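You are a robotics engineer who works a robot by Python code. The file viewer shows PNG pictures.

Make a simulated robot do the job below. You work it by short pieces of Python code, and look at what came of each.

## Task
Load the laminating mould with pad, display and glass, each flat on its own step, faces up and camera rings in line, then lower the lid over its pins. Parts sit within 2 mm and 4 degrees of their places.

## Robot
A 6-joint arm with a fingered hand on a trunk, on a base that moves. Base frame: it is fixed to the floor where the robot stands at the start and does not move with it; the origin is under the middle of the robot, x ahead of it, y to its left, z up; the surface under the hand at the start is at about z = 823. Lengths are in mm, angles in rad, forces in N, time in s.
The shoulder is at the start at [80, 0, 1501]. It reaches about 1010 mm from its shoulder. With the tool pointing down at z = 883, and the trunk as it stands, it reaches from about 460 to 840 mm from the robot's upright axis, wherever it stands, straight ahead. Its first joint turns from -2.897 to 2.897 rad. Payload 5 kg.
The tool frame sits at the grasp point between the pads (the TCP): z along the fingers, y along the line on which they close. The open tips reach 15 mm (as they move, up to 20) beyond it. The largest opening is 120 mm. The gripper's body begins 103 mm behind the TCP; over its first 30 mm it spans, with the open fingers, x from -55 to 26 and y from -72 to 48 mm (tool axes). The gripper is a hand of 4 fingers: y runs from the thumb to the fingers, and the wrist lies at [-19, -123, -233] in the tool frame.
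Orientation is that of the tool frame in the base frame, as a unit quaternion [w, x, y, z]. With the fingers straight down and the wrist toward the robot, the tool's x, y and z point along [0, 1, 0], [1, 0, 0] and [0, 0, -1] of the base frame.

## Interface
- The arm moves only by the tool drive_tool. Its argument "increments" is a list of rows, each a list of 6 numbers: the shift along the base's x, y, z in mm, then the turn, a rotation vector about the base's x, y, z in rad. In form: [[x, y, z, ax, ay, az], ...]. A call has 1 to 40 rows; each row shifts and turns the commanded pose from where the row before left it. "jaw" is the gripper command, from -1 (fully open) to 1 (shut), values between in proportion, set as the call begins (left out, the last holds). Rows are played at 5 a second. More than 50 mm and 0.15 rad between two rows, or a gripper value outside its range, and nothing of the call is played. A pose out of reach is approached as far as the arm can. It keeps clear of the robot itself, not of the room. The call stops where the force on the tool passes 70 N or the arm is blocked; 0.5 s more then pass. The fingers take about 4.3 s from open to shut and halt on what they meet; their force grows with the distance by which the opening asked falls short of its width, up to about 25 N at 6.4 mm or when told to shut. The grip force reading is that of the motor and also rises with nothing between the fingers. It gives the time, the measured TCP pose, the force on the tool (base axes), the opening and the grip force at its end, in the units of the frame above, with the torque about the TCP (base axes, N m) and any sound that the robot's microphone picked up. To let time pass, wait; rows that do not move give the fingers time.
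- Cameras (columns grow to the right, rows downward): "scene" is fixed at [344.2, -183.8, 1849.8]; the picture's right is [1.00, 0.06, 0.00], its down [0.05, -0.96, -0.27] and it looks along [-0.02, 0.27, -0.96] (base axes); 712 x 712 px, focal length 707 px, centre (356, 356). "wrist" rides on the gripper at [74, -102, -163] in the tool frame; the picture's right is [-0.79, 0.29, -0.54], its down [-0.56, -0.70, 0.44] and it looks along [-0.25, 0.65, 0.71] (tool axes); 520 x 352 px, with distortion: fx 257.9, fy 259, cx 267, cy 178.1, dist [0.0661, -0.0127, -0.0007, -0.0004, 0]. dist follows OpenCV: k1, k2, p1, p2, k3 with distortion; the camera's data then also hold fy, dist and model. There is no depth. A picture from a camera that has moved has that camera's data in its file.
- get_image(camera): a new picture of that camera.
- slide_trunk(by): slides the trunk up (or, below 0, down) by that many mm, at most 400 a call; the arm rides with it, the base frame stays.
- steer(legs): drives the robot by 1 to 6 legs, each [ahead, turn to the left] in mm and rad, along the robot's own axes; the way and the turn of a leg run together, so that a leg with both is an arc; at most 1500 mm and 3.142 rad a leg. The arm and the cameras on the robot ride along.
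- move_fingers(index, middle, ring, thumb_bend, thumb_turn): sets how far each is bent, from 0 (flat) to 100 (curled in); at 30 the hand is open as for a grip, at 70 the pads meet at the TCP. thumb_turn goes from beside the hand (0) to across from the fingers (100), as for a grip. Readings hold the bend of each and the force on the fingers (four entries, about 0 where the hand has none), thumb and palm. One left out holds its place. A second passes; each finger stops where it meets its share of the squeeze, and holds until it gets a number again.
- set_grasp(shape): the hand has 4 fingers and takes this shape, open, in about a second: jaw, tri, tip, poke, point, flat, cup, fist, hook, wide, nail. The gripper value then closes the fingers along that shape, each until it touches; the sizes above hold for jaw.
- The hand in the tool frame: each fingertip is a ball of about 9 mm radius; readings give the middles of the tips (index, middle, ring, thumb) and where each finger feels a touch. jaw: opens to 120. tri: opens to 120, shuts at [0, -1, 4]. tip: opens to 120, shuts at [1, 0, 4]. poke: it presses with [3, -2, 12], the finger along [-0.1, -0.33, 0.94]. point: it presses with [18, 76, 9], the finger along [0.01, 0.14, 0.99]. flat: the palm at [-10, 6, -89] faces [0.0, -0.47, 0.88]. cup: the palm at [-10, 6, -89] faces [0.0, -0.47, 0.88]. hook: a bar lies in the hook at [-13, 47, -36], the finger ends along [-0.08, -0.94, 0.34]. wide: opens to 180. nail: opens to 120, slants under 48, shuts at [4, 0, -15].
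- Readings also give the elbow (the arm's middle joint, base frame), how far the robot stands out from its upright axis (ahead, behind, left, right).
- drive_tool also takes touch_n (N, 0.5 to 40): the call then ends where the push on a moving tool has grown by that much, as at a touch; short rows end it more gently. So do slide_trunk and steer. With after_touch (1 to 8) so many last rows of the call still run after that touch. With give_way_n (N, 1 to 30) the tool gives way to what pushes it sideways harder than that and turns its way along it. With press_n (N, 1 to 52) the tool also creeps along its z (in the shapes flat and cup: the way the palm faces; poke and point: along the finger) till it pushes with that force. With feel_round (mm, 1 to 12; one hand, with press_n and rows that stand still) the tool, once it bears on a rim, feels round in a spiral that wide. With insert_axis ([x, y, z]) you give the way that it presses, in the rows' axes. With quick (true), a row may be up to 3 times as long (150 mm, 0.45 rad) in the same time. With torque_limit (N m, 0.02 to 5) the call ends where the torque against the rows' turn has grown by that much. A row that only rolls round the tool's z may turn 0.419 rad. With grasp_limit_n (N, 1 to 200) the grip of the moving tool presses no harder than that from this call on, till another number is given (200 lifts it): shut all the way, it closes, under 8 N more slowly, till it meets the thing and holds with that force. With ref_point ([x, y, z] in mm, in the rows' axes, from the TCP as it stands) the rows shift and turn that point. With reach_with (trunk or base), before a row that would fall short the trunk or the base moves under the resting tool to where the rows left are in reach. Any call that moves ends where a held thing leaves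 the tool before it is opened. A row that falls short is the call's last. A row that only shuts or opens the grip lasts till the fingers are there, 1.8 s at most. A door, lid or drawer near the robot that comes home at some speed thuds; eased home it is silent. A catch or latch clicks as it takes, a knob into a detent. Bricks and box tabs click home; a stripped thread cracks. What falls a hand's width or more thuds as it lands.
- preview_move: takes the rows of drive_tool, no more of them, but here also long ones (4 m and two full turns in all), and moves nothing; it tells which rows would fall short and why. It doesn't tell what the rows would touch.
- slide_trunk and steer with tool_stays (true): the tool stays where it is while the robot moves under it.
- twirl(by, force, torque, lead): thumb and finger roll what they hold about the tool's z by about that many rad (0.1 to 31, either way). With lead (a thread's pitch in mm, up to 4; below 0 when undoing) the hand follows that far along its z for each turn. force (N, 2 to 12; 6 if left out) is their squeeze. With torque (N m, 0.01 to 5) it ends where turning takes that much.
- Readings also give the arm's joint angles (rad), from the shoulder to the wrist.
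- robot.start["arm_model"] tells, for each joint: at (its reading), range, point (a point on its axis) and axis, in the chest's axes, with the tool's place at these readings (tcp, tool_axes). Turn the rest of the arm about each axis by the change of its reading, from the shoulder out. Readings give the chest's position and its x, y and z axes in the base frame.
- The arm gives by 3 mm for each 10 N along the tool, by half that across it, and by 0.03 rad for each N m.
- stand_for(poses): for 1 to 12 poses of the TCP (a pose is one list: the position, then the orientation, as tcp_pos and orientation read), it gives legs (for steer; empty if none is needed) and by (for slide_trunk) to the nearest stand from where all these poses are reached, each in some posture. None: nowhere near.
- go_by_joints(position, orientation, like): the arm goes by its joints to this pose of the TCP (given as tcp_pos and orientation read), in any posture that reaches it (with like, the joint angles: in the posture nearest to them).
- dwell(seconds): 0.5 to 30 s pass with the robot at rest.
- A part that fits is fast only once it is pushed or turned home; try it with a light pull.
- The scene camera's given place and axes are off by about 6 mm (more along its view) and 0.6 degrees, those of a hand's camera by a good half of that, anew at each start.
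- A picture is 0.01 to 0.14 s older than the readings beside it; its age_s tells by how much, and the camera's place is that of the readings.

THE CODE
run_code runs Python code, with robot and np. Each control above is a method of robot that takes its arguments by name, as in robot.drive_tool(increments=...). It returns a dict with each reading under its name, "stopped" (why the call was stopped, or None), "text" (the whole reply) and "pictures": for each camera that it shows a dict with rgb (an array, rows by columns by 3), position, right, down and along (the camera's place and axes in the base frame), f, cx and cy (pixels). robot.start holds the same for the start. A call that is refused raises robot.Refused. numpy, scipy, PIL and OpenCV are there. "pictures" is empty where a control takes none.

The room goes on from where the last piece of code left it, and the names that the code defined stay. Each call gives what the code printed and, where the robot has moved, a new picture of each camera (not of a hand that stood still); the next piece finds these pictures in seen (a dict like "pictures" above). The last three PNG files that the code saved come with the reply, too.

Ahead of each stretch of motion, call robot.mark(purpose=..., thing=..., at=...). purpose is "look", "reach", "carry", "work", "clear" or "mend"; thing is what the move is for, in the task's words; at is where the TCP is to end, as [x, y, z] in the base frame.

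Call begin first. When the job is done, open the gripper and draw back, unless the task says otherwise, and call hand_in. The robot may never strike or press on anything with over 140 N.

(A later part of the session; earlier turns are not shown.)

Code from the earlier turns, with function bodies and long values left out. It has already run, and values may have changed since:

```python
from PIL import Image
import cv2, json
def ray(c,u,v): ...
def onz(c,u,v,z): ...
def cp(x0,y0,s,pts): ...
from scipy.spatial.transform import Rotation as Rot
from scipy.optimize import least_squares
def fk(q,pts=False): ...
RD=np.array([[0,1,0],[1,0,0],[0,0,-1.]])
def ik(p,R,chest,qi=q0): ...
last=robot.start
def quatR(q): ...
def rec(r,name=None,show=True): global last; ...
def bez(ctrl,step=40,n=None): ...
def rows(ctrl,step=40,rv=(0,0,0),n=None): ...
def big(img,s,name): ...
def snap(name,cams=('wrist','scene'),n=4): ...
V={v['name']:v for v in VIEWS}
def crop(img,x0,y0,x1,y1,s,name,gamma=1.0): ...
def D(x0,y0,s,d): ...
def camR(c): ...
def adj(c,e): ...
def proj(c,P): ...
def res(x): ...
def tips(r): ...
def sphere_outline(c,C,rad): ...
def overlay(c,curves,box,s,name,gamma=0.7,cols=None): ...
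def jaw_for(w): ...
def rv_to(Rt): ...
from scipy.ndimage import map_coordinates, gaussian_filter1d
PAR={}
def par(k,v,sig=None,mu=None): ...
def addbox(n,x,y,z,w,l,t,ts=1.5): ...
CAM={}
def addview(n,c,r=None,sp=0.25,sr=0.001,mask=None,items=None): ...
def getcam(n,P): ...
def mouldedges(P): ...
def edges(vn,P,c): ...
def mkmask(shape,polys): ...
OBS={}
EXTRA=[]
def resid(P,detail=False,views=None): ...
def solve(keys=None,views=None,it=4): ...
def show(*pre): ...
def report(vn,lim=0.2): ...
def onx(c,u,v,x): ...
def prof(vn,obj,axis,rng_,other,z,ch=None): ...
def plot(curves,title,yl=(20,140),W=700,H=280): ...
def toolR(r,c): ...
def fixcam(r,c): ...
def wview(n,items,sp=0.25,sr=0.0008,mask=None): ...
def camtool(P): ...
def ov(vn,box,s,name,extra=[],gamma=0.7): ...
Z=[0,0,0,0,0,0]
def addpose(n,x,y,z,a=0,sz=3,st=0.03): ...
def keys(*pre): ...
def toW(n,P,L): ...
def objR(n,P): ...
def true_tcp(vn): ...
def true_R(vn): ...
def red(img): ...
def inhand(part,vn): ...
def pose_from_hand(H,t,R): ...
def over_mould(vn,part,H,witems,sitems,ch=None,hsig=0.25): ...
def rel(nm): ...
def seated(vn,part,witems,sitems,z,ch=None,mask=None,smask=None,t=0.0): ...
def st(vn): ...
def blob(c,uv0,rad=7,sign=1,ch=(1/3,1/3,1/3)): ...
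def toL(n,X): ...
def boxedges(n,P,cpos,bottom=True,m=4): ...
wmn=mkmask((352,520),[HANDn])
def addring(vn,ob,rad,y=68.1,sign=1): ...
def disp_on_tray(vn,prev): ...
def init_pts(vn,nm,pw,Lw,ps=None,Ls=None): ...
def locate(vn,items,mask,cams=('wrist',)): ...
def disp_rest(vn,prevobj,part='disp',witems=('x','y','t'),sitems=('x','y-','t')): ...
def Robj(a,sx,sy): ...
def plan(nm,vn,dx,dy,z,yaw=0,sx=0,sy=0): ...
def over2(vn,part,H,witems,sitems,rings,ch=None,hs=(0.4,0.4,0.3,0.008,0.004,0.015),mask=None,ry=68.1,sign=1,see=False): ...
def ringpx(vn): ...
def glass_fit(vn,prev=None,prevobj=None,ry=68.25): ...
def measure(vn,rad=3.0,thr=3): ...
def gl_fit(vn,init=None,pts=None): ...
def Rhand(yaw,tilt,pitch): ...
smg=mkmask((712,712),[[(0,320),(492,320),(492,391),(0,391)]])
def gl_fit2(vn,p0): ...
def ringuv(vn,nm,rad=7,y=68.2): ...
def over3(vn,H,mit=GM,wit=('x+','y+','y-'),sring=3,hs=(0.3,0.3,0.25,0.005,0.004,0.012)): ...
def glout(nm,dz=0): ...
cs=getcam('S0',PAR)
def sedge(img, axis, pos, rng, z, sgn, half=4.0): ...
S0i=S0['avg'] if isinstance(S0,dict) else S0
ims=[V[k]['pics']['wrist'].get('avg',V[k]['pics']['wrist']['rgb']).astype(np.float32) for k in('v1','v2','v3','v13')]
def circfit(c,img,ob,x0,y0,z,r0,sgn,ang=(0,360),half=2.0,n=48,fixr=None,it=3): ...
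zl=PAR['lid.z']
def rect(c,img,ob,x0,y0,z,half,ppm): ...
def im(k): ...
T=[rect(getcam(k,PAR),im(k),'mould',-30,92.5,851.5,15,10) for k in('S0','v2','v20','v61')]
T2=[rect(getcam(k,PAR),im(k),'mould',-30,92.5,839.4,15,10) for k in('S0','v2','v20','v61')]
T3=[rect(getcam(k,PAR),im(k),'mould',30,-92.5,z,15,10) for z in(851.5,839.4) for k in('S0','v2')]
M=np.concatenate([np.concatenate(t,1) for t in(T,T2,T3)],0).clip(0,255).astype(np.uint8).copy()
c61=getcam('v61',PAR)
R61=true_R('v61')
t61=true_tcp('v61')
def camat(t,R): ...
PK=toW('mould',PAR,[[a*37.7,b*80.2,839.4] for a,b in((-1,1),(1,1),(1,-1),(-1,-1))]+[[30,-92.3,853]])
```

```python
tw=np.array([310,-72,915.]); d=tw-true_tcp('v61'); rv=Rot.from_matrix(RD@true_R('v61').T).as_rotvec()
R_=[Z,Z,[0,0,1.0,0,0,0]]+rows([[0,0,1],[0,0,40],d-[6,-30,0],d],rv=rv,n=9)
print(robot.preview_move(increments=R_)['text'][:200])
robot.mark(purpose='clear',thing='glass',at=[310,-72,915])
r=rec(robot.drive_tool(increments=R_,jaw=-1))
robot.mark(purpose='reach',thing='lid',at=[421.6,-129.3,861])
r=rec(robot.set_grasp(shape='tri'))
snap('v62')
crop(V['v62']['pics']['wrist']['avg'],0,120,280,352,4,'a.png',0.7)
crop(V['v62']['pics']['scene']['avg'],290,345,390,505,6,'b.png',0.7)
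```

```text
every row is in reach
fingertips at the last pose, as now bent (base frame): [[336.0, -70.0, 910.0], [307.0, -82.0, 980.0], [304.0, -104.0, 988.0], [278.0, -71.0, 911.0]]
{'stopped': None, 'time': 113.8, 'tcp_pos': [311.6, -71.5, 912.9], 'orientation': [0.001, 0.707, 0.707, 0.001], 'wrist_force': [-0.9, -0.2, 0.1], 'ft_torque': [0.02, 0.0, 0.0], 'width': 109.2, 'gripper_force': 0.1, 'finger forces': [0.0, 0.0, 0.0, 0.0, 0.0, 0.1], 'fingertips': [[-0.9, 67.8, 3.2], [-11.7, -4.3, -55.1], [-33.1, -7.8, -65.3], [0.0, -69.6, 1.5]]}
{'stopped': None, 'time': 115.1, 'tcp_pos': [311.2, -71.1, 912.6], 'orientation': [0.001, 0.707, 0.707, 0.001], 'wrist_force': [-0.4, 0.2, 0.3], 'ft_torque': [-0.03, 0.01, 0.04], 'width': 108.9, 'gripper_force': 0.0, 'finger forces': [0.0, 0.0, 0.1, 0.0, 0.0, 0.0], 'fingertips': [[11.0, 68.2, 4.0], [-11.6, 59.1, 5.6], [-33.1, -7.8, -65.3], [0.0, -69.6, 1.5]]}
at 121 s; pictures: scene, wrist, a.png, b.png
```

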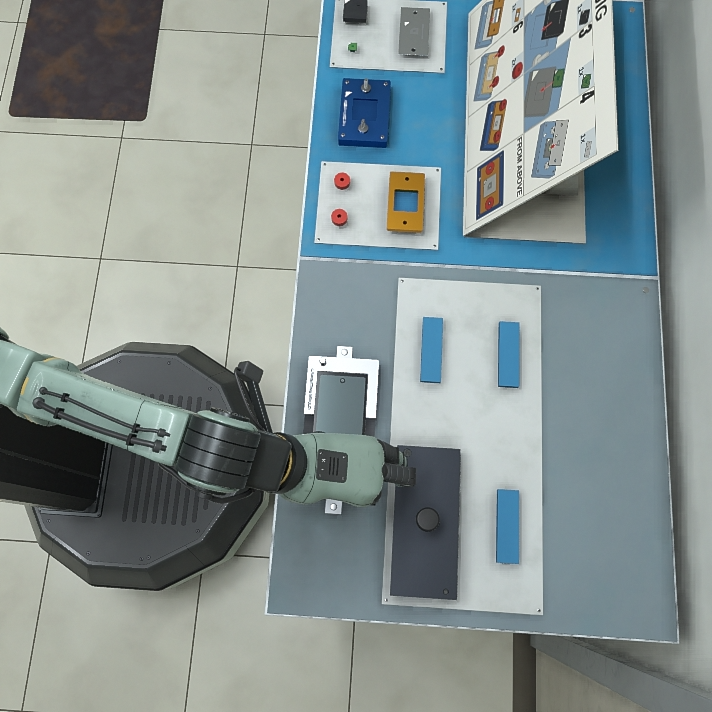

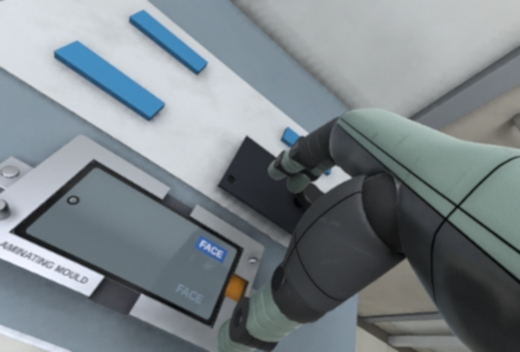

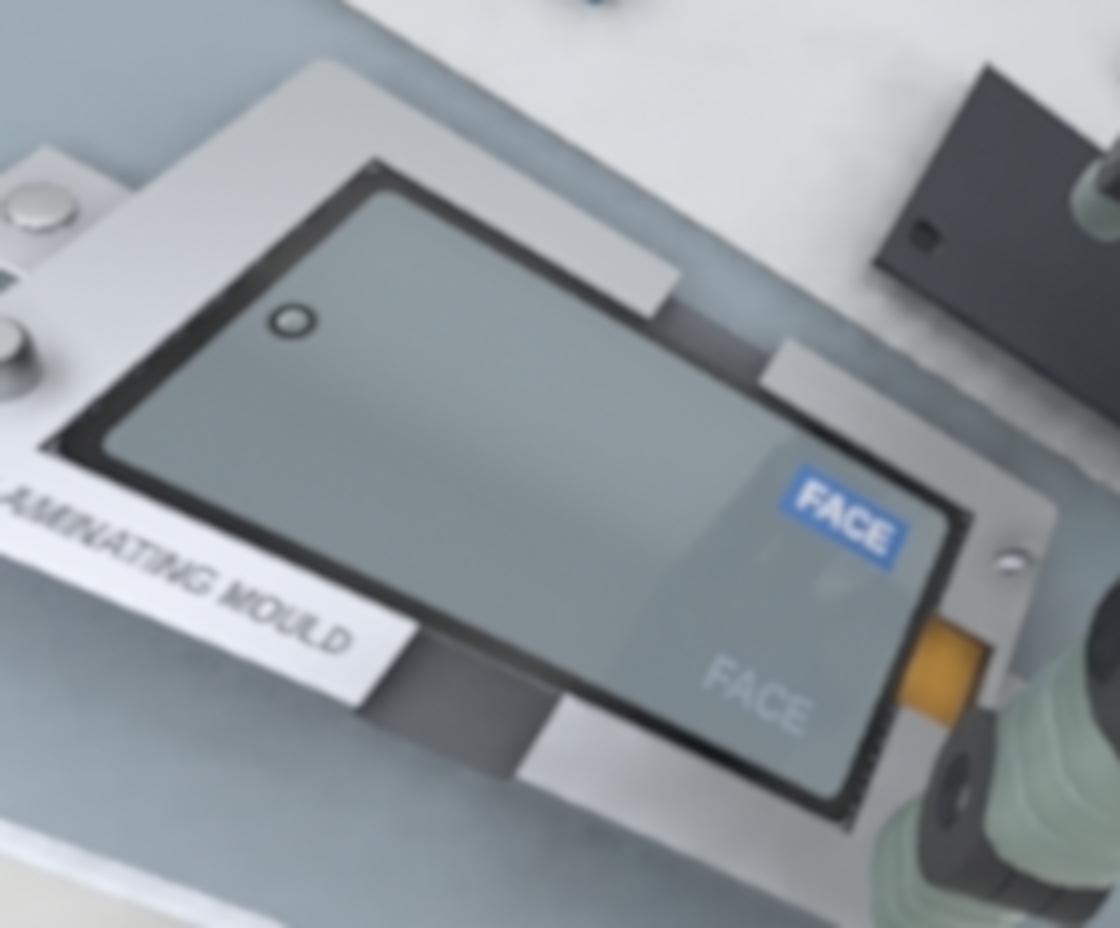

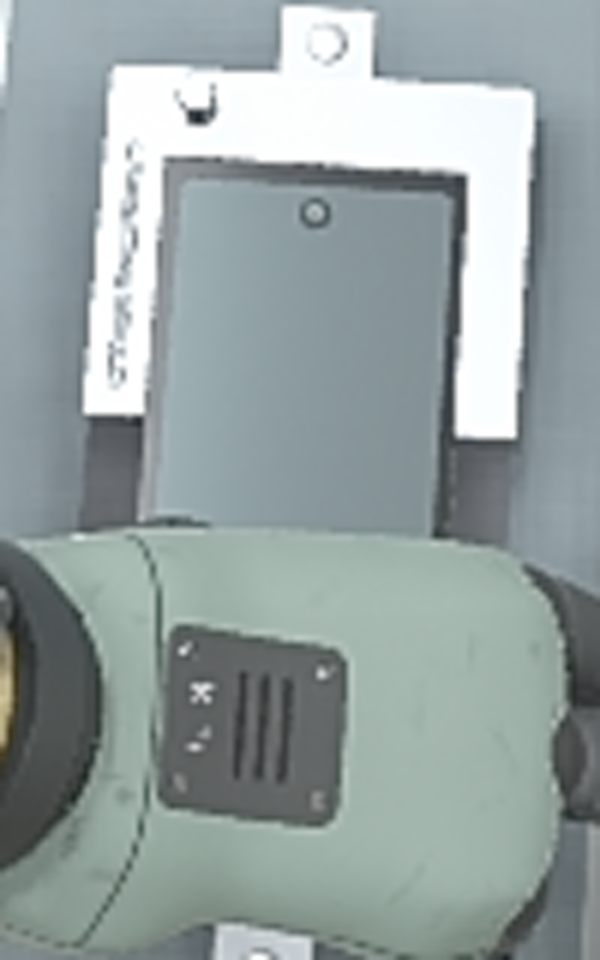

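```python
wm4=mkmask((352,520),[[(262,160),(345,100),(520,140),(520,352),(212,352),(215,320),(243,290),(270,270),(290,225),(262,185)]])
wview('v62',['mould:o','mould:n','pk','tray:x-','lid'],sp=1.2,mask=wm4); EXTRA[:]=[]
for rad in(4,2,1.5): measure('v62',rad); solve(keys('v62.'),['v62'])
report('v62'); st('v62')
def window(views,p0,free,wl=(67.3,150.3)):
    # fit the glass's clear window; p=(x,y,z,a,sx,sy,w,l)
    p=np.r_[p0,wl].astype(float)
    def W(p,L): return np.asarray(L)@objR('o',{'o.a':p[3],'o.sx':p[4],'o.sy':p[5]}).T+p[:3]
    def pts(p):
        ty=np.linspace(-.46,.46,40); tx=np.linspace(-.4,.4,18); L=[];N=[]
        for s in(1,-1):
            L+=[[s*p[6]/2,t*p[7],0] for t in ty]; N+=[[s,0,0]]*40
            L+=[[t*p[6],s*p[7]/2,0] for t in tx]; N+=[[0,s,0]]*18
        return np.array(L),np.array(N)
    for rad in(2.5,1.5,1.2):
        L,N=pts(p); obs=[]
        for c,img,mask in views:
            uv=proj(c,W(p,L)); T=proj(c,W(p,L+0.1*N[:,[1,0,2]]))-uv; n=np.c_[-T[:,1],T[:,0]]; n/=np.linalg.norm(n,axis=1)[:,None]
            n*=np.sign(((proj(c,W(p,L+0.1*N))-uv)*n).sum(1))[:,None]; g_=img.mean(2); ss=np.arange(-rad-2,rad+2.01,0.05); O=[]
            for i,(q,m) in enumerate(zip(uv,n)):
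                if not(0<q[0]<img.shape[1]-1 and 0<q[1]<img.shape[0]-1) or not mask[int(q[1]+.5),int(q[0]+.5)]: continue
                X=q+ss[:,None]*m; g=-gaussian_filter1d(map_coordinates(g_,[X[:,1],X[:,0]],order=1,mode='nearest'),10,order=1)[40:-40]*20; j=np.argmax(g)
                if 0<j<len(g)-1 and g[j]>6: O.append(np.r_[i,q+ss[40+j]*m,m])
            obs.append(np.array(O))
        def f(x):
            q=p.copy(); q[free]=x; L,_=pts(q)
            return np.concatenate([((proj(c,W(q,L[o[:,0].astype(int)]))-o[:,1:3])*o[:,3:5]).sum(1) for (c,_,_),o in zip(views,obs)])
        s=least_squares(f,p[free],loss='soft_l1',f_scale=0.2,x_scale=np.array([1,1,1,.01,.01,.01,1,1])[free]); p[free]=s.x
    print(p[:3].round(2),np.degrees(p[3:6]).round(2),p[6:].round(2),'rms',s.fun.std().round(2),[len(o) for o in obs]); return p
p55=[PAR['gl@55.'+k] for k in('x','y','z','a','sx','sy')]
pw=window([(getcam('v55',PAR),im('v55'),wmn),(cs,V['v55']['pics']['scene']['avg'],smg)],p55,[0,1,3,6,7])
sm3=mkmask((712,712),[[(0,400),(290,428),(420,428),(420,520),(0,520)]])
pg=window([(getcam('v62',PAR),im('v62'),wm4),(cs,V['v62']['pics']['scene']['avg'],sm3)],[291.6,-4.1,837.4,0,0,0],[0,1,2,3,4,5],pw[6:])
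print(pg[:3]-[PAR['mould.'+k] for k in'xyz'])
ov('v62',(0,100,340,352),3,'a.png')
```

```text
v62 [('mould:oy++', 15, 0.22, 0.05), ('pk:x+-', 29, -0.29, 0.06), ('pk:x-+', 29, -0.22, 0.05), ('pk:x--', 29, 0.38, 0.11)]
v62 true tcp [310.83 -71.28 914.8 ] rot deg [-0.06 -0.18  0.04]
[430.45 124.64 835.63] [3.47 0.02 0.01] [ 67.52 150.4 ] rms 0.1 [61, 54]
[291.6   -3.86 836.87] [-0.09  0.28 -0.54] [ 67.52 150.4 ] rms 0.17 [116, 59]
[ 0.2   0.26 -2.52]
at 121 s; pictures: a.png
```

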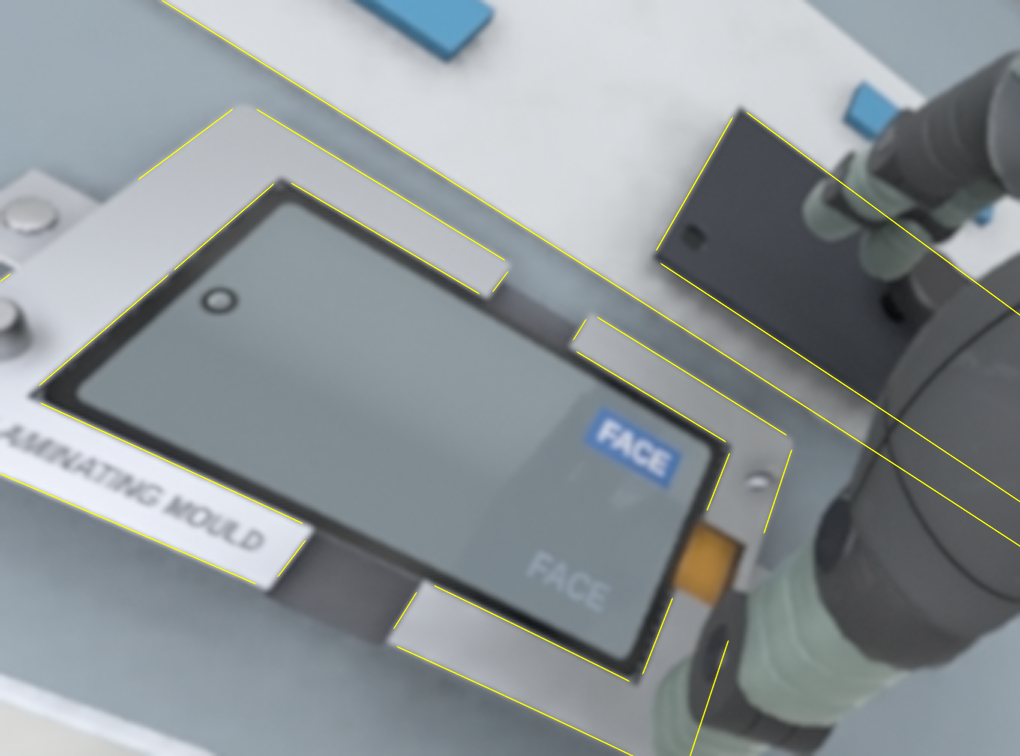

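```python
tk=np.array([422.3,-129.3,862.0]); d=tk-true_tcp('v62'); rv=Rot.from_matrix(RD@true_R('v62').T).as_rotvec()
R_=rows([[0,0,0],[85,-45,0],d+[0,0,55],d+[0,0,30],d],rv=rv,n=13)
print((true_tcp('v62')+np.cumsum(np.array(R_)[:,:3],axis=0)).round(0).tolist())
print(robot.preview_move(increments=R_)['text'][:250])
```

```text
[[313.0, -73.0, 915.0], [320.0, -76.0, 915.0], [330.0, -81.0, 915.0], [343.0, -88.0, 915.0], [358.0, -96.0, 915.0], [374.0, -105.0, 914.0], [390.0, -113.0, 912.0], [406.0, -121.0, 908.0], [418.0, -127.0, 898.0], [421.0, -129.0, 884.0], [422.0, -129.0, 872.0], [422.0, -129.0, 865.0], [422.0, -129.0, 862.0]]
every row is in reach
fingertips at the last pose, as now bent (base frame): [[491.0, -118.0, 858.0], [491.0, -141.0, 858.0], [414.0, -162.0, 926.0], [352.0, -129.0, 859.0]]
at 123 s; pictures: scene, wrist
```

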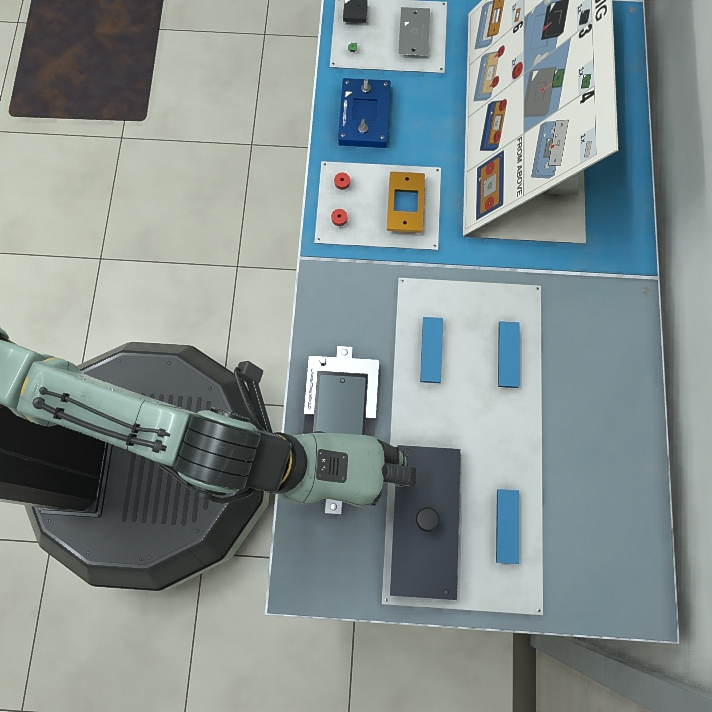

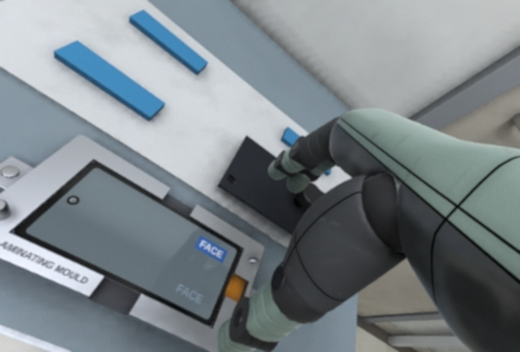

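```python
robot.mark(purpose='reach',thing='lid',at=[422.3,-129.3,862.0])
r=rec(robot.drive_tool(increments=R_,jaw=jaw_for(46),grasp_limit_n=18))
snap('v63')
crop(V['v63']['pics']['wrist']['avg'],90,120,400,352,3.5,'a.png',0.6)
crop(V['v63']['pics']['scene']['avg'],290,340,500,615,3.5,'b.png',0.7)
```

```text
{'stopped': None, 'time': 127.0, 'tcp_pos': [421.2, -130.1, 860.4], 'orientation': [0.001, 0.707, 0.707, 0.0], 'wrist_force': [-0.3, 0.1, -0.9], 'ft_torque': [0.01, 0.0, -0.03], 'width': 46.5, 'gripper_force': 0.0, 'finger forces': [0.0, 0.0, 0.1, 0.1, 0.0, 0.1], 'fingertips': [[11.2, 31.8, 5.4], [-11.0, 31.8, 3.8], [-33.1, -7.8, -65.3], [0.2, -33.1, 2.5]]}
at 127 s; pictures: scene, wrist, a.png, b.png
```

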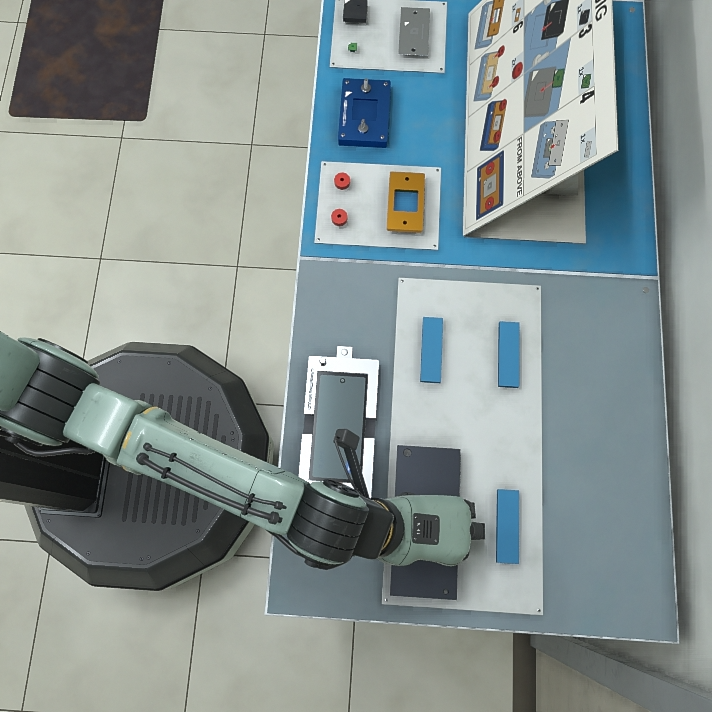

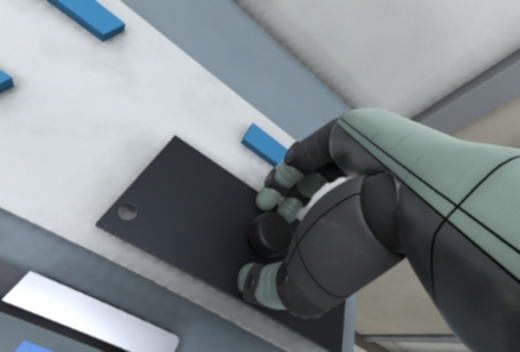

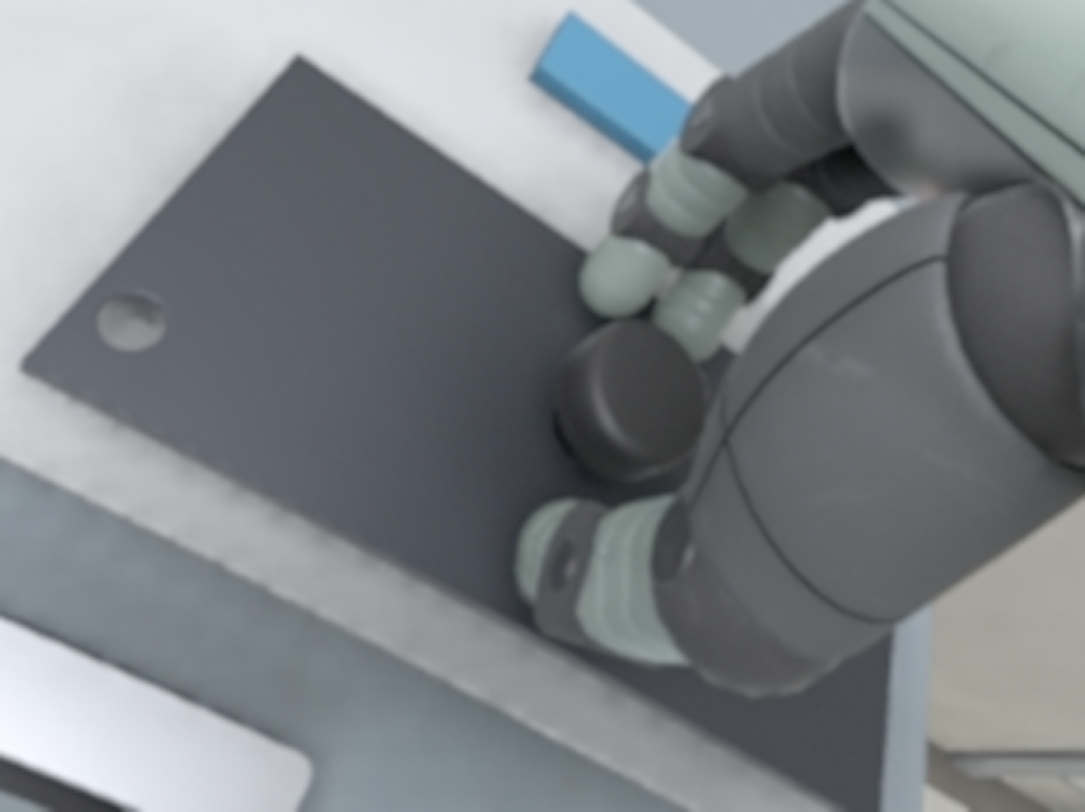

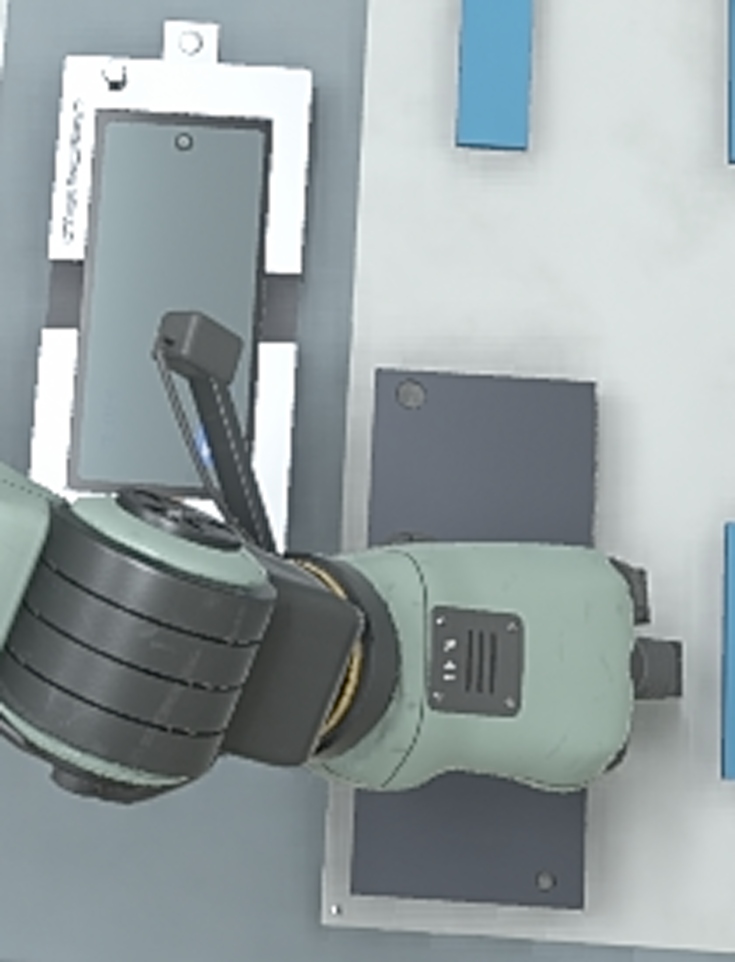

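```python
wm5=mkmask((352,520),[[(250,185),(275,150),(345,100),(520,140),(520,352),(352,352),(352,305),(322,324),(285,324),(240,312),(230,280),(240,255),(243,225)]])
wview('v63',['lid','tray:x-','tray:x+','mould:ox+-','mould:n+-','pk:x+-'],sp=1.2,mask=wm5); EXTRA[:]=[]
for rad in(4,2,1.5): measure('v63',rad); solve(keys('v63.'),['v63'])
report('v63'); st('v63'); print({k:len(o) for k,o in OBS['v63'].items()})
c=getcam('v63',PAR)
print('hole',circfit(c,im('v63'),'lid',-30,92.3,zl,5.8,-1,half=1.5))
print(toL('lid',true_tcp('v63')+np.array(last['fingertips'])@true_R('v63').T))
th=np.linspace(0,2*np.pi,60)
def circ(ob,x,y,z,r): return toW(ob,PAR,np.c_[x+r*np.cos(th),y+r*np.sin(th),np.full(60,z)])
ov('v63',(90,120,400,352),3.5,'a.png',extra=[circ('lid',0,0,zl,16),circ('lid',0,0,zl+22,14),circ('lid',-30,92.3,zl,6)],gamma=0.5)
crop(im('v63'),90,190,150,250,14,'b.png',0.6)
```

```text
v63 [('mould:n+-', 4, -0.54, 0.04)]
v63 true tcp [ 422.09 -130.09  860.96] rot deg [-0.05 -0.07  0.  ]
{'mould:ox+-': 40, 'pk:x+-': 27, 'mould:n+-': 4, 'lid:x+': 36, 'lid:y+': 41, 'lid:x-': 73, 'lid:y-': 13, 'tray:x+': 114, 'tray:x-': 101}
hole (array([-29.06,  92.43,   5.97]), 0.48, 48)
[[ 32.34  10.37  12.04]
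 [ 32.31 -11.83  13.66]
 [ -7.41 -33.8   82.73]
 [-32.58  -0.52  14.88]]
at 127 s; pictures: a.png, b.png
```

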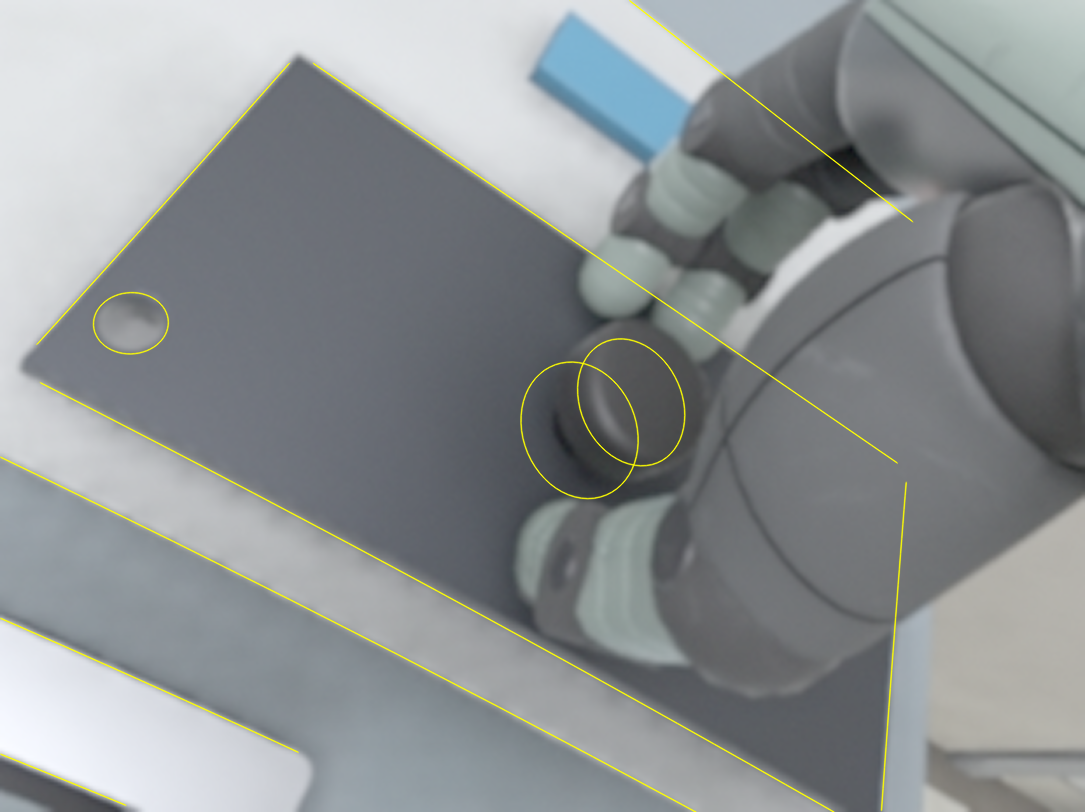

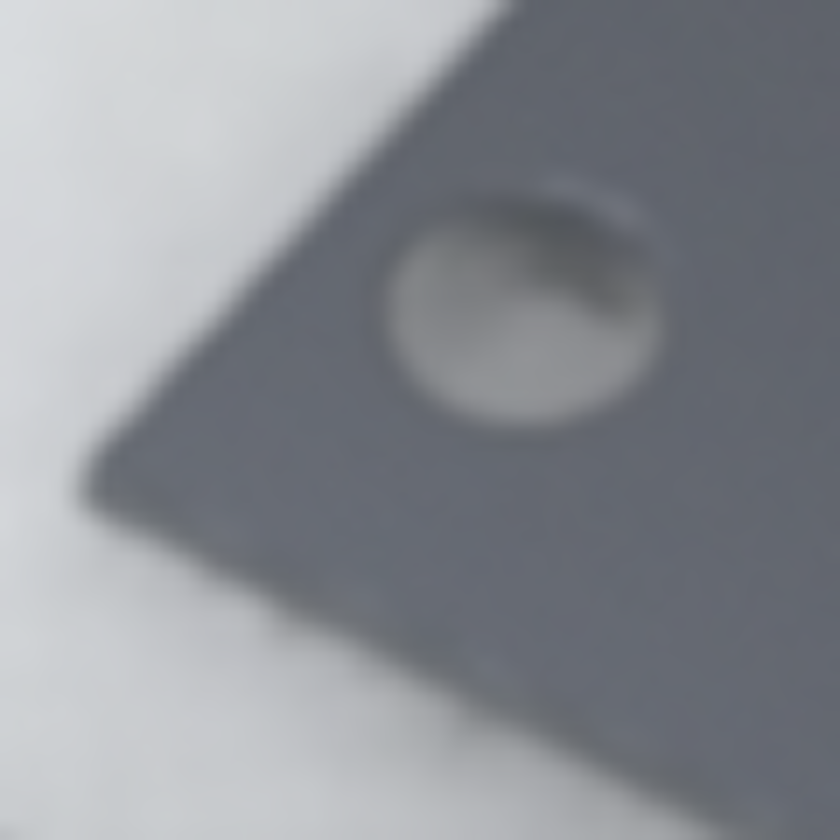

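```python
def stretch(c,img,box,s,name,lo,hi,curves=()):
    x0,y0,x1,y1=box; I=cv2.resize(img[y0:y1,x0:x1].astype(np.float32),None,fx=s,fy=s,interpolation=cv2.INTER_CUBIC)
    I=(np.clip((I-lo)/(hi-lo),0,1)*255).astype(np.uint8); J=I.copy()
    for X,col in zip(curves,[(255,255,0),(0,255,255),(255,0,255),(0,255,0),(255,0,0)]*3):
        uv=(proj(c,X)-[x0,y0]+0.5)*s-0.5; cv2.polylines(J,[np.round(uv*16).astype(np.int32)],False,col,1,cv2.LINE_AA,4)
    Image.fromarray(np.concatenate([I,J],1)).save(name)
cv=[circ('lid',0,0,zl+14,16),circ('lid',0,0,zl+25.5,16),circ('lid',0,0,zl,7)]
stretch(c,im('v63'),(230,195,305,270),9,'a.png',10,80,cv)
stretch(getcam('v62',PAR),im('v62'),(280,170,325,215),15,'b.png',10,80,cv)
```

```text
at 127 s; pictures: a.png, b.png
```

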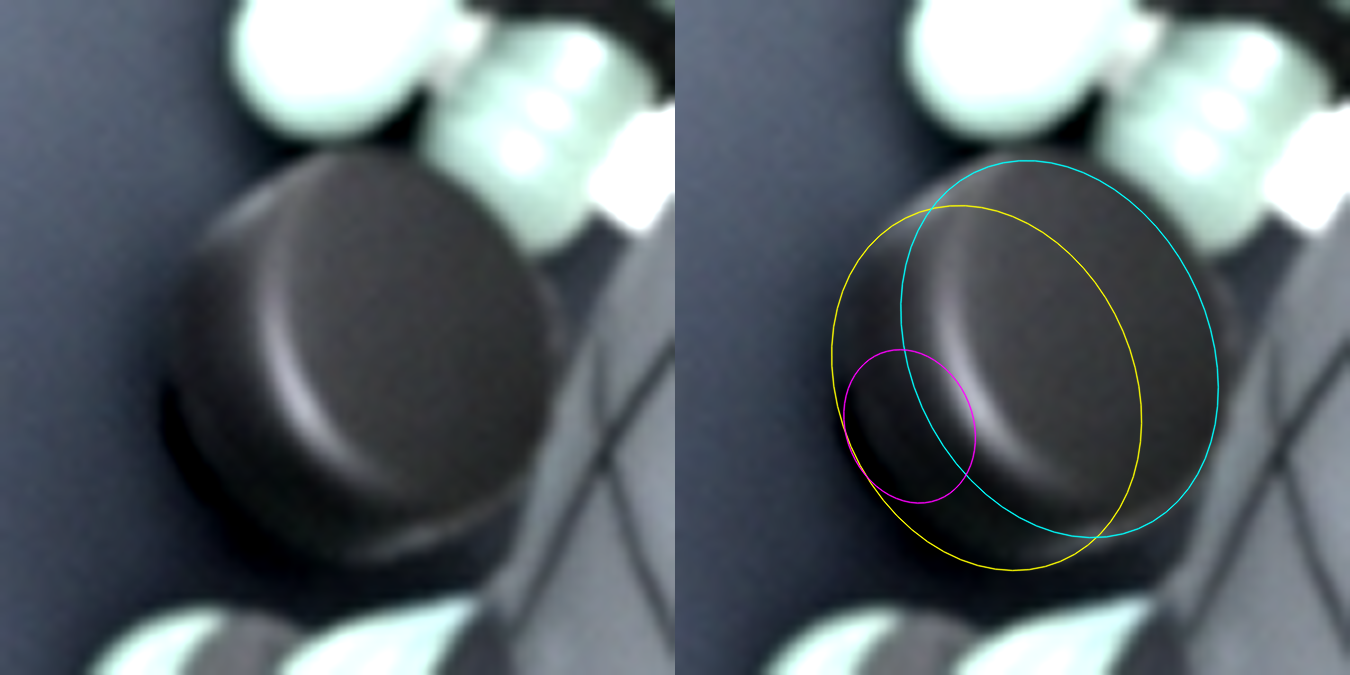

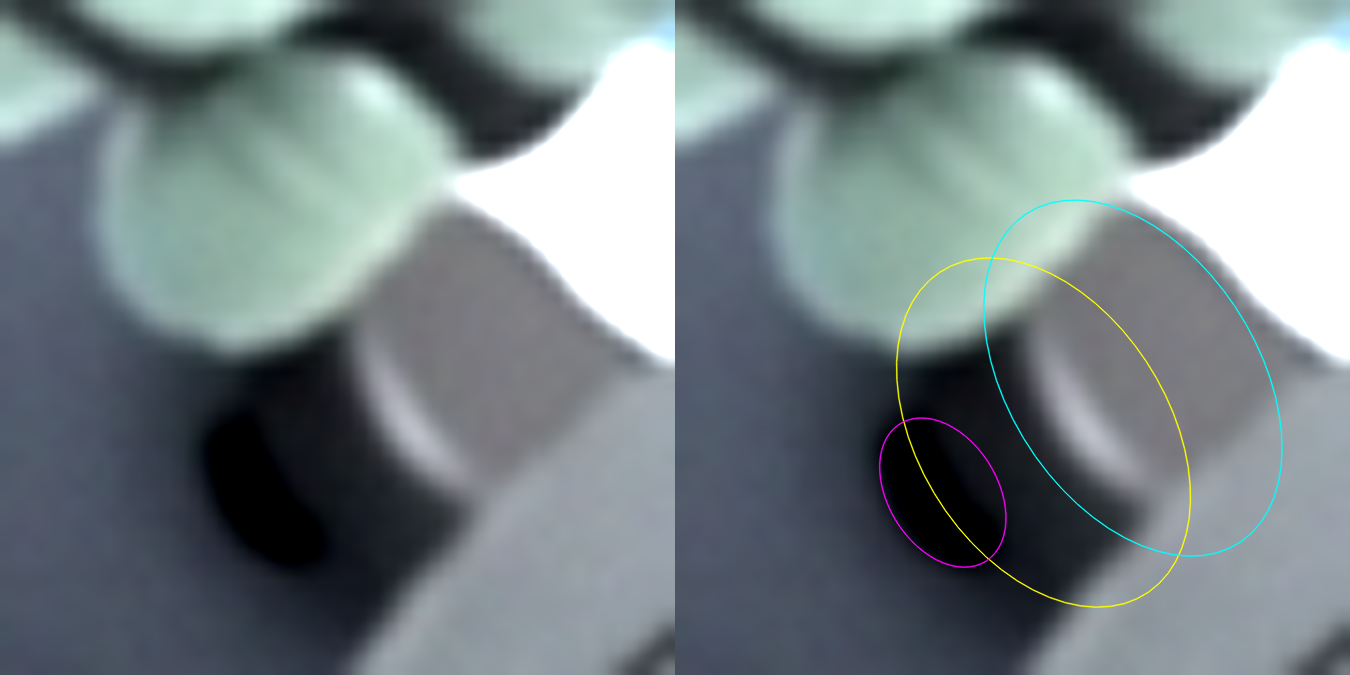

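```python
robot.mark(purpose='reach',thing='lid',at=[422.1,-129.3,869.5])
r=rec(robot.drive_tool(increments=[[0,0.45,4.3,0,0,0]]*2,jaw=jaw_for(39)))
snap('v64',cams=('wrist',),n=2)
wview('v64',['lid','tray:x-','tray:x+','mould:ox+-','pk:x+-'],sp=1.2,mask=wm5); EXTRA[:]=[]
for rad in(4,2,1.5): measure('v64',rad); solve(keys('v64.'),['v64'])
st('v64'); tl=toL('lid',true_tcp('v64')+np.array(last['fingertips'])@true_R('v64').T)[[0,1,3]]; print(tl)
if 20.3<tl[:,2].mean()<24.5:
    r=rec(robot.drive_tool(increments=[Z]*4,jaw=1,grasp_limit_n=14)); print(r['touch'],r.get('mean force'))
    snap('v65')
    crop(V['v65']['pics']['wrist']['avg'],90,120,400,352,3.5,'a.png',0.6)
```

```text
{'stopped': None, 'time': 127.9, 'tcp_pos': [420.7, -130.2, 869.1], 'orientation': [0.001, 0.707, 0.707, 0.0], 'wrist_force': [-2.0, 0.6, 1.4], 'ft_torque': [0.0, 0.02, -0.01], 'width': 38.3, 'gripper_force': 0.1, 'finger forces': [0.0, 0.0, 0.0, 0.1, 2.3, 0.0], 'fingertips': [[10.1, 26.2, 4.3], [-11.4, 25.7, 4.0], [-33.3, -7.5, -68.3], [0.4, -22.6, 2.3]]}
v64 true tcp [ 421.71 -130.13  869.15] rot deg [-0.1  -0.18  0.05]
[[ 26.36   9.25  21.37]
 [ 25.84 -12.25  21.71]
 [-22.46  -0.4   23.24]]
{'stopped': None, 'time': 129.9, 'tcp_pos': [421.8, -129.2, 869.5], 'orientation': [0.001, 0.707, 0.707, 0.0], 'wrist_force': [-2.0, -0.5, -1.4], 'ft_torque': [0.01, 0.05, 0.0], 'width': 21.8, 'gripper_force': 13.8, 'finger forces': [7.1, 5.5, 0.0, 0.0, 13.9, 0.1], 'fingertips': [[10.6, 19.6, 6.0], [-11.6, 18.4, 3.7], [-32.9, -6.9, -74.8], [0.4, -21.9, 3.1]]}
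[[8.0, 13.9, 5.7], [-8.3, 12.9, 5.1], None, [1.4, -14.9, 4.2]] [-0.82, 0.03, 0.03]
at 130 s; pictures: scene, wrist, a.png
```

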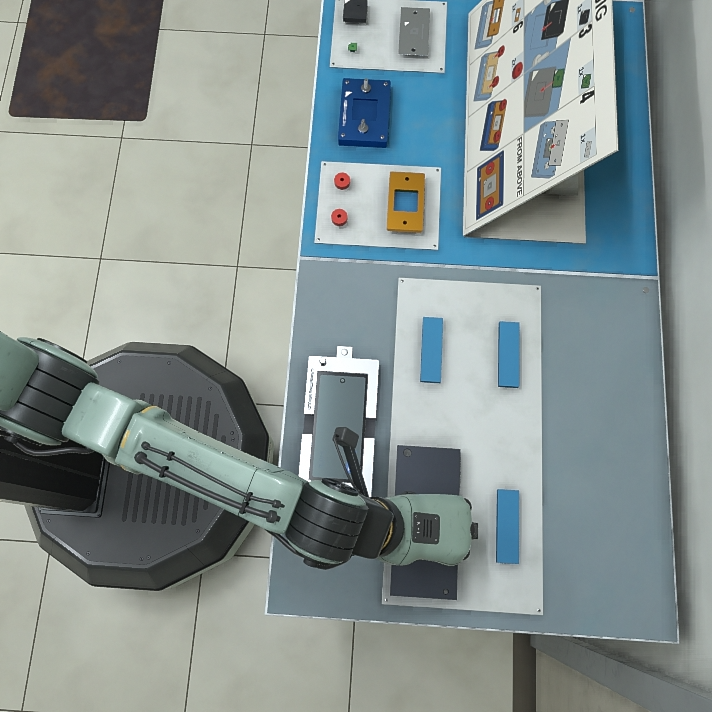

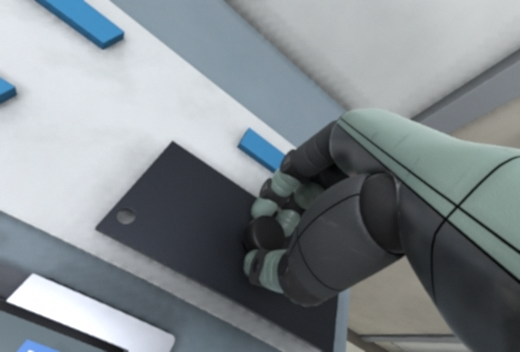

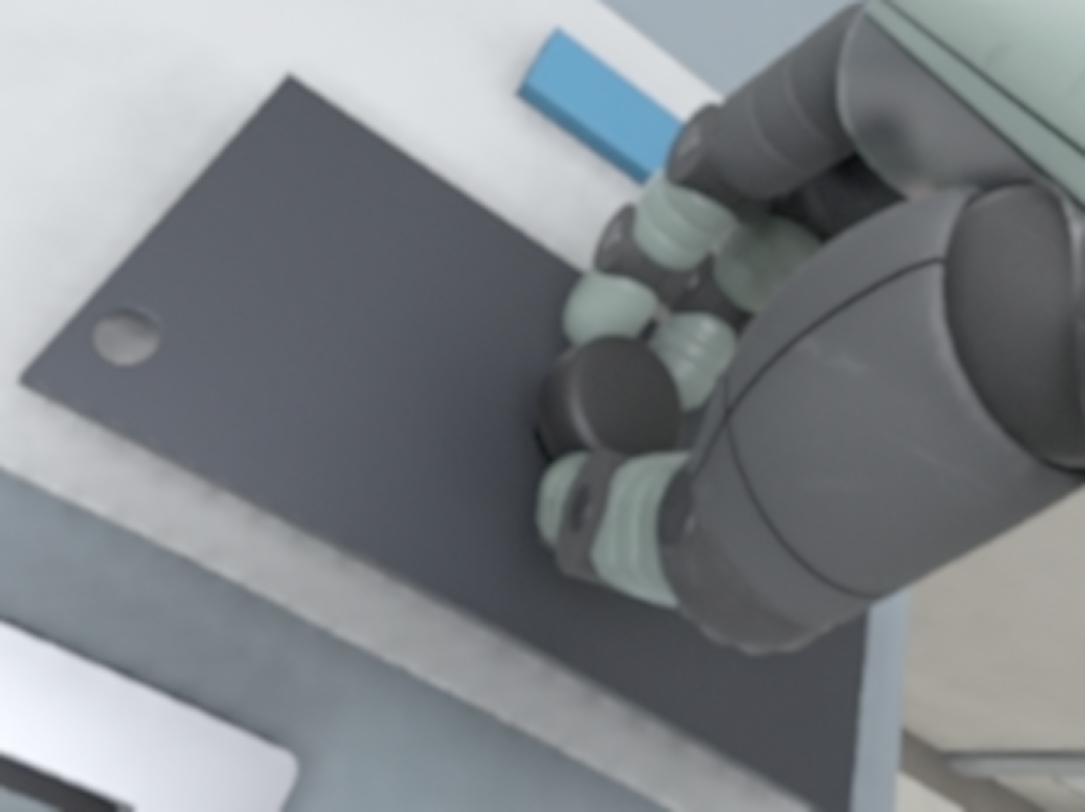

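```python
sml=mkmask((712,712),[[(0,380),(300,470),(385,492),(490,492),(490,570),(0,580)]])
vn='v65'; nm='lid@65'; sn='S65'
wview(vn,[nm,'tray:x-','tray:x+','mould:ox+-','pk:x+-','mould:oy+-'],sp=0.9,mask=wm5); EXTRA[:]=[]
addpose(nm,*[PAR['lid.'+k] for k in'xyz'],a=PAR['lid.a'],st=0.005)
addview(sn,V[vn]['pics']['scene'],mask=sml,items=[nm])
for rad in(4,2,1.5): measure(vn,rad); measure(sn,min(rad,2)); solve(keys(vn+'.',nm+'.'),[vn,sn])
show(nm+'.',vn+'.'); report(vn); report(sn); st(vn); H65=inhand(nm,vn); print(H65[0],np.degrees(Rot.from_matrix(H65[1]@RD).as_rotvec()))
t,rv=plan(nm,vn,2.0,-2.0,872,yaw=0)
d=t-true_tcp(vn); R_=rows([[0,0,0],[0,0,55],[-15,15,55],d+[14,-14,22],d],rv=rv,n=16)
print(t,np.degrees(rv)); print((true_tcp(vn)+np.cumsum(np.array(R_)[:,:3],axis=0)).round(0).tolist())
print(robot.preview_move(increments=R_)['text'][:100])
```

```text
lid@65. x=421.86(0.09)  y=-129.17(0.11)  z=842.92(0.25)  a=0.07(0.07)  sx=-0.04(0.19)  sy=-0.08(0.15)
v65. e0=-0.22(0.05)  e1=-0.84(0.13)  e2=0.40(0.21)  e3=-0.01(0.04)  e4=0.01(0.04)  e5=0.02(0.03)
v65 []
S65 []
v65 true tcp [ 421.58 -130.04  869.9 ] rot deg [-0.05 -0.12  0.08]
[ 0.9   0.22 26.97] [ 0.16 -0.03  0.  ]
[293.1   -7.03 898.97] [ 0.08 -0.04 -0.02]
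[[422.0, -130.0, 872.0], [421.0, -130.0, 879.0], [420.0, -129.0, 889.0], [416.0, -125.0, 902.0], [408.0, -116.0, 911.0], [395.0, -105.0, 917.0], [381.0, -92.0, 919.0], [367.0, -78.0, 919.0], [353.0, -64.0, 918.0], [339.0, -51.0, 917.0], [326.0, -39.0, 914.0], [315.0, -28.0, 911.0], [305.0, -19.0, 908.0], [298.0, -12.0, 904.0], [294.0, -8.0, 901.0], [293.0, -7.0, 899.0]]
every row is in reach
fingertips at the last pose, as now bent (base frame): [[314.0, 6.0, 894.0], [
at 130 s; pictures: scene, wrist
```

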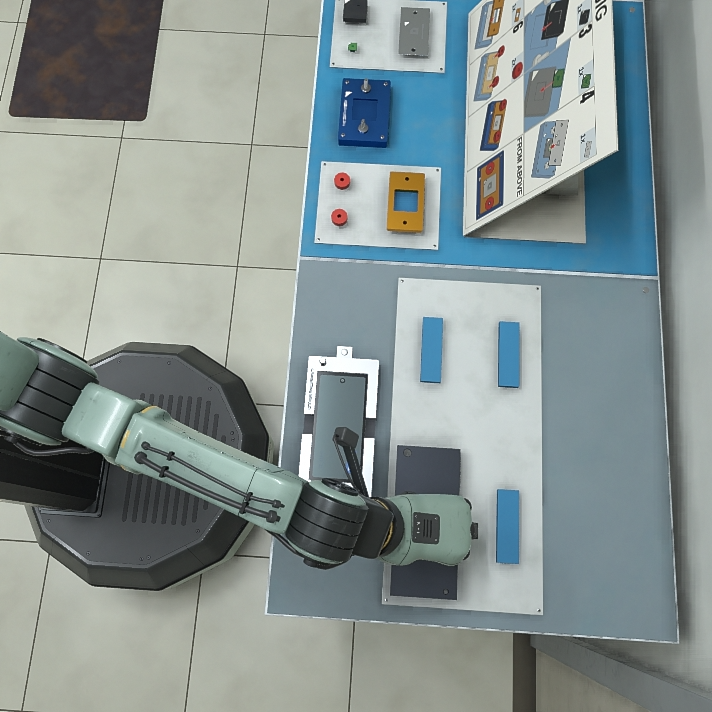

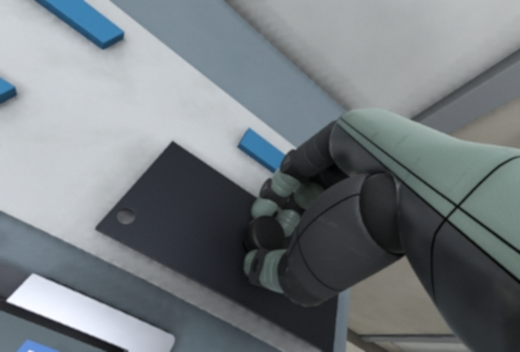

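```python
robot.mark(purpose='carry',thing='lid',at=[293.1,-7.0,899.0])
r=rec(robot.drive_tool(increments=[[0,0,2.5,0,0,0],[0,0,6.5,0,0,0],[-1,1,9,0,0,0],[-2,2,7,0,0,0]])); print(r['touch'])
def lidfit(vn,H,wit,smask,wmask=None,con_s=None,sit=None,lit=None):
    if vn not in V: snap(vn)
    nm='lid@'+vn[1:]; sn='S'+vn[1:]
    L=[nm] if lit is None else [nm+':'+e for e in lit]
    wview(vn,L+wit,sp=0.9,mask=wm5 if wmask is None else wmask); EXTRA[:]=[]
    p,a,sx,sy=pose_from_hand(H,true_tcp(vn),true_R(vn)); addpose(nm,*p,a=a,st=0.1); PAR[nm+'.sx']=sx; PAR[nm+'.sy']=sy
    addview(sn,V[vn]['pics']['scene'],mask=smask,items=[nm] if sit is None else [nm+':'+e for e in sit])
    if con_s is not None:
        def con(P):
            t=np.array(CAM[vn]['r']['tcp_pos'])+[P['%s.e%d'%(vn,i)] for i in range(3)]
            R=Rot.from_rotvec([P['%s.e%d'%(vn,i)] for i in (3,4,5)]).as_matrix()@CAM[vn]['c']['toolR']
            p,a,sx,sy=pose_from_hand(H,t,R)
            return np.array([P[nm+'.x']-p[0],P[nm+'.y']-p[1],P[nm+'.z']-p[2],P[nm+'.a']-a,P[nm+'.sx']-sx,P[nm+'.sy']-sy])/con_s
        EXTRA.append(con)
    for rad in(4,3,2,1.5): measure(vn,rad); measure(sn,min(rad,2)); solve(keys(vn+'.',nm+'.'),[vn,sn])
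    show(nm+'.',vn+'.'); report(vn); report(sn); st(vn); H2=inhand(nm,vn); print(H2[0],np.degrees(Rot.from_matrix(H2[1]@RD).as_rotvec())); return H2
H66=lidfit('v66',H65,['tray:x-','tray:x+','mould:ox+-','pk:x+-','mould:oy+-'],sml)
ov('v66',(0,0,400,352),2.7,'a.png')
```

```text
{'stopped': None, 'time': 131.1, 'tcp_pos': [419.7, -125.3, 895.4], 'orientation': [0.002, 0.707, 0.707, 0.0], 'wrist_force': [0.0, 0.2, -3.8], 'ft_torque': [0.0, -0.01, -0.02], 'width': 21.7, 'gripper_force': 14.1, 'finger forces': [7.4, 5.9, 0.0, 0.1, 12.7, 0.0], 'fingertips': [[10.6, 19.6, 6.0], [-11.6, 19.0, 4.2], [-32.7, -5.8, -78.4], [0.4, -21.9, 3.1]]}
[[7.7, 14.4, 4.4], [-8.3, 12.7, 4.8], None, [-0.1, -14.0, 4.0]]
lid@66. x=420.32(0.09)  y=-124.52(0.11)  z=868.15(0.28)  a=-0.47(0.07)  sx=-0.09(0.29)  sy=0.54(0.21)
v66. e0=-0.03(0.06)  e1=-0.29(0.13)  e2=-0.09(0.23)  e3=-0.01(0.04)  e4=-0.00(0.04)  e5=0.03(0.03)
v66 []
S66 []
v66 true tcp [ 419.67 -125.59  895.31] rot deg [-0.16 -0.21  0.  ]
[ 1.15  0.55 27.16] [0.3  0.7  0.48]
at 131 s; pictures: scene, wrist, a.png
```

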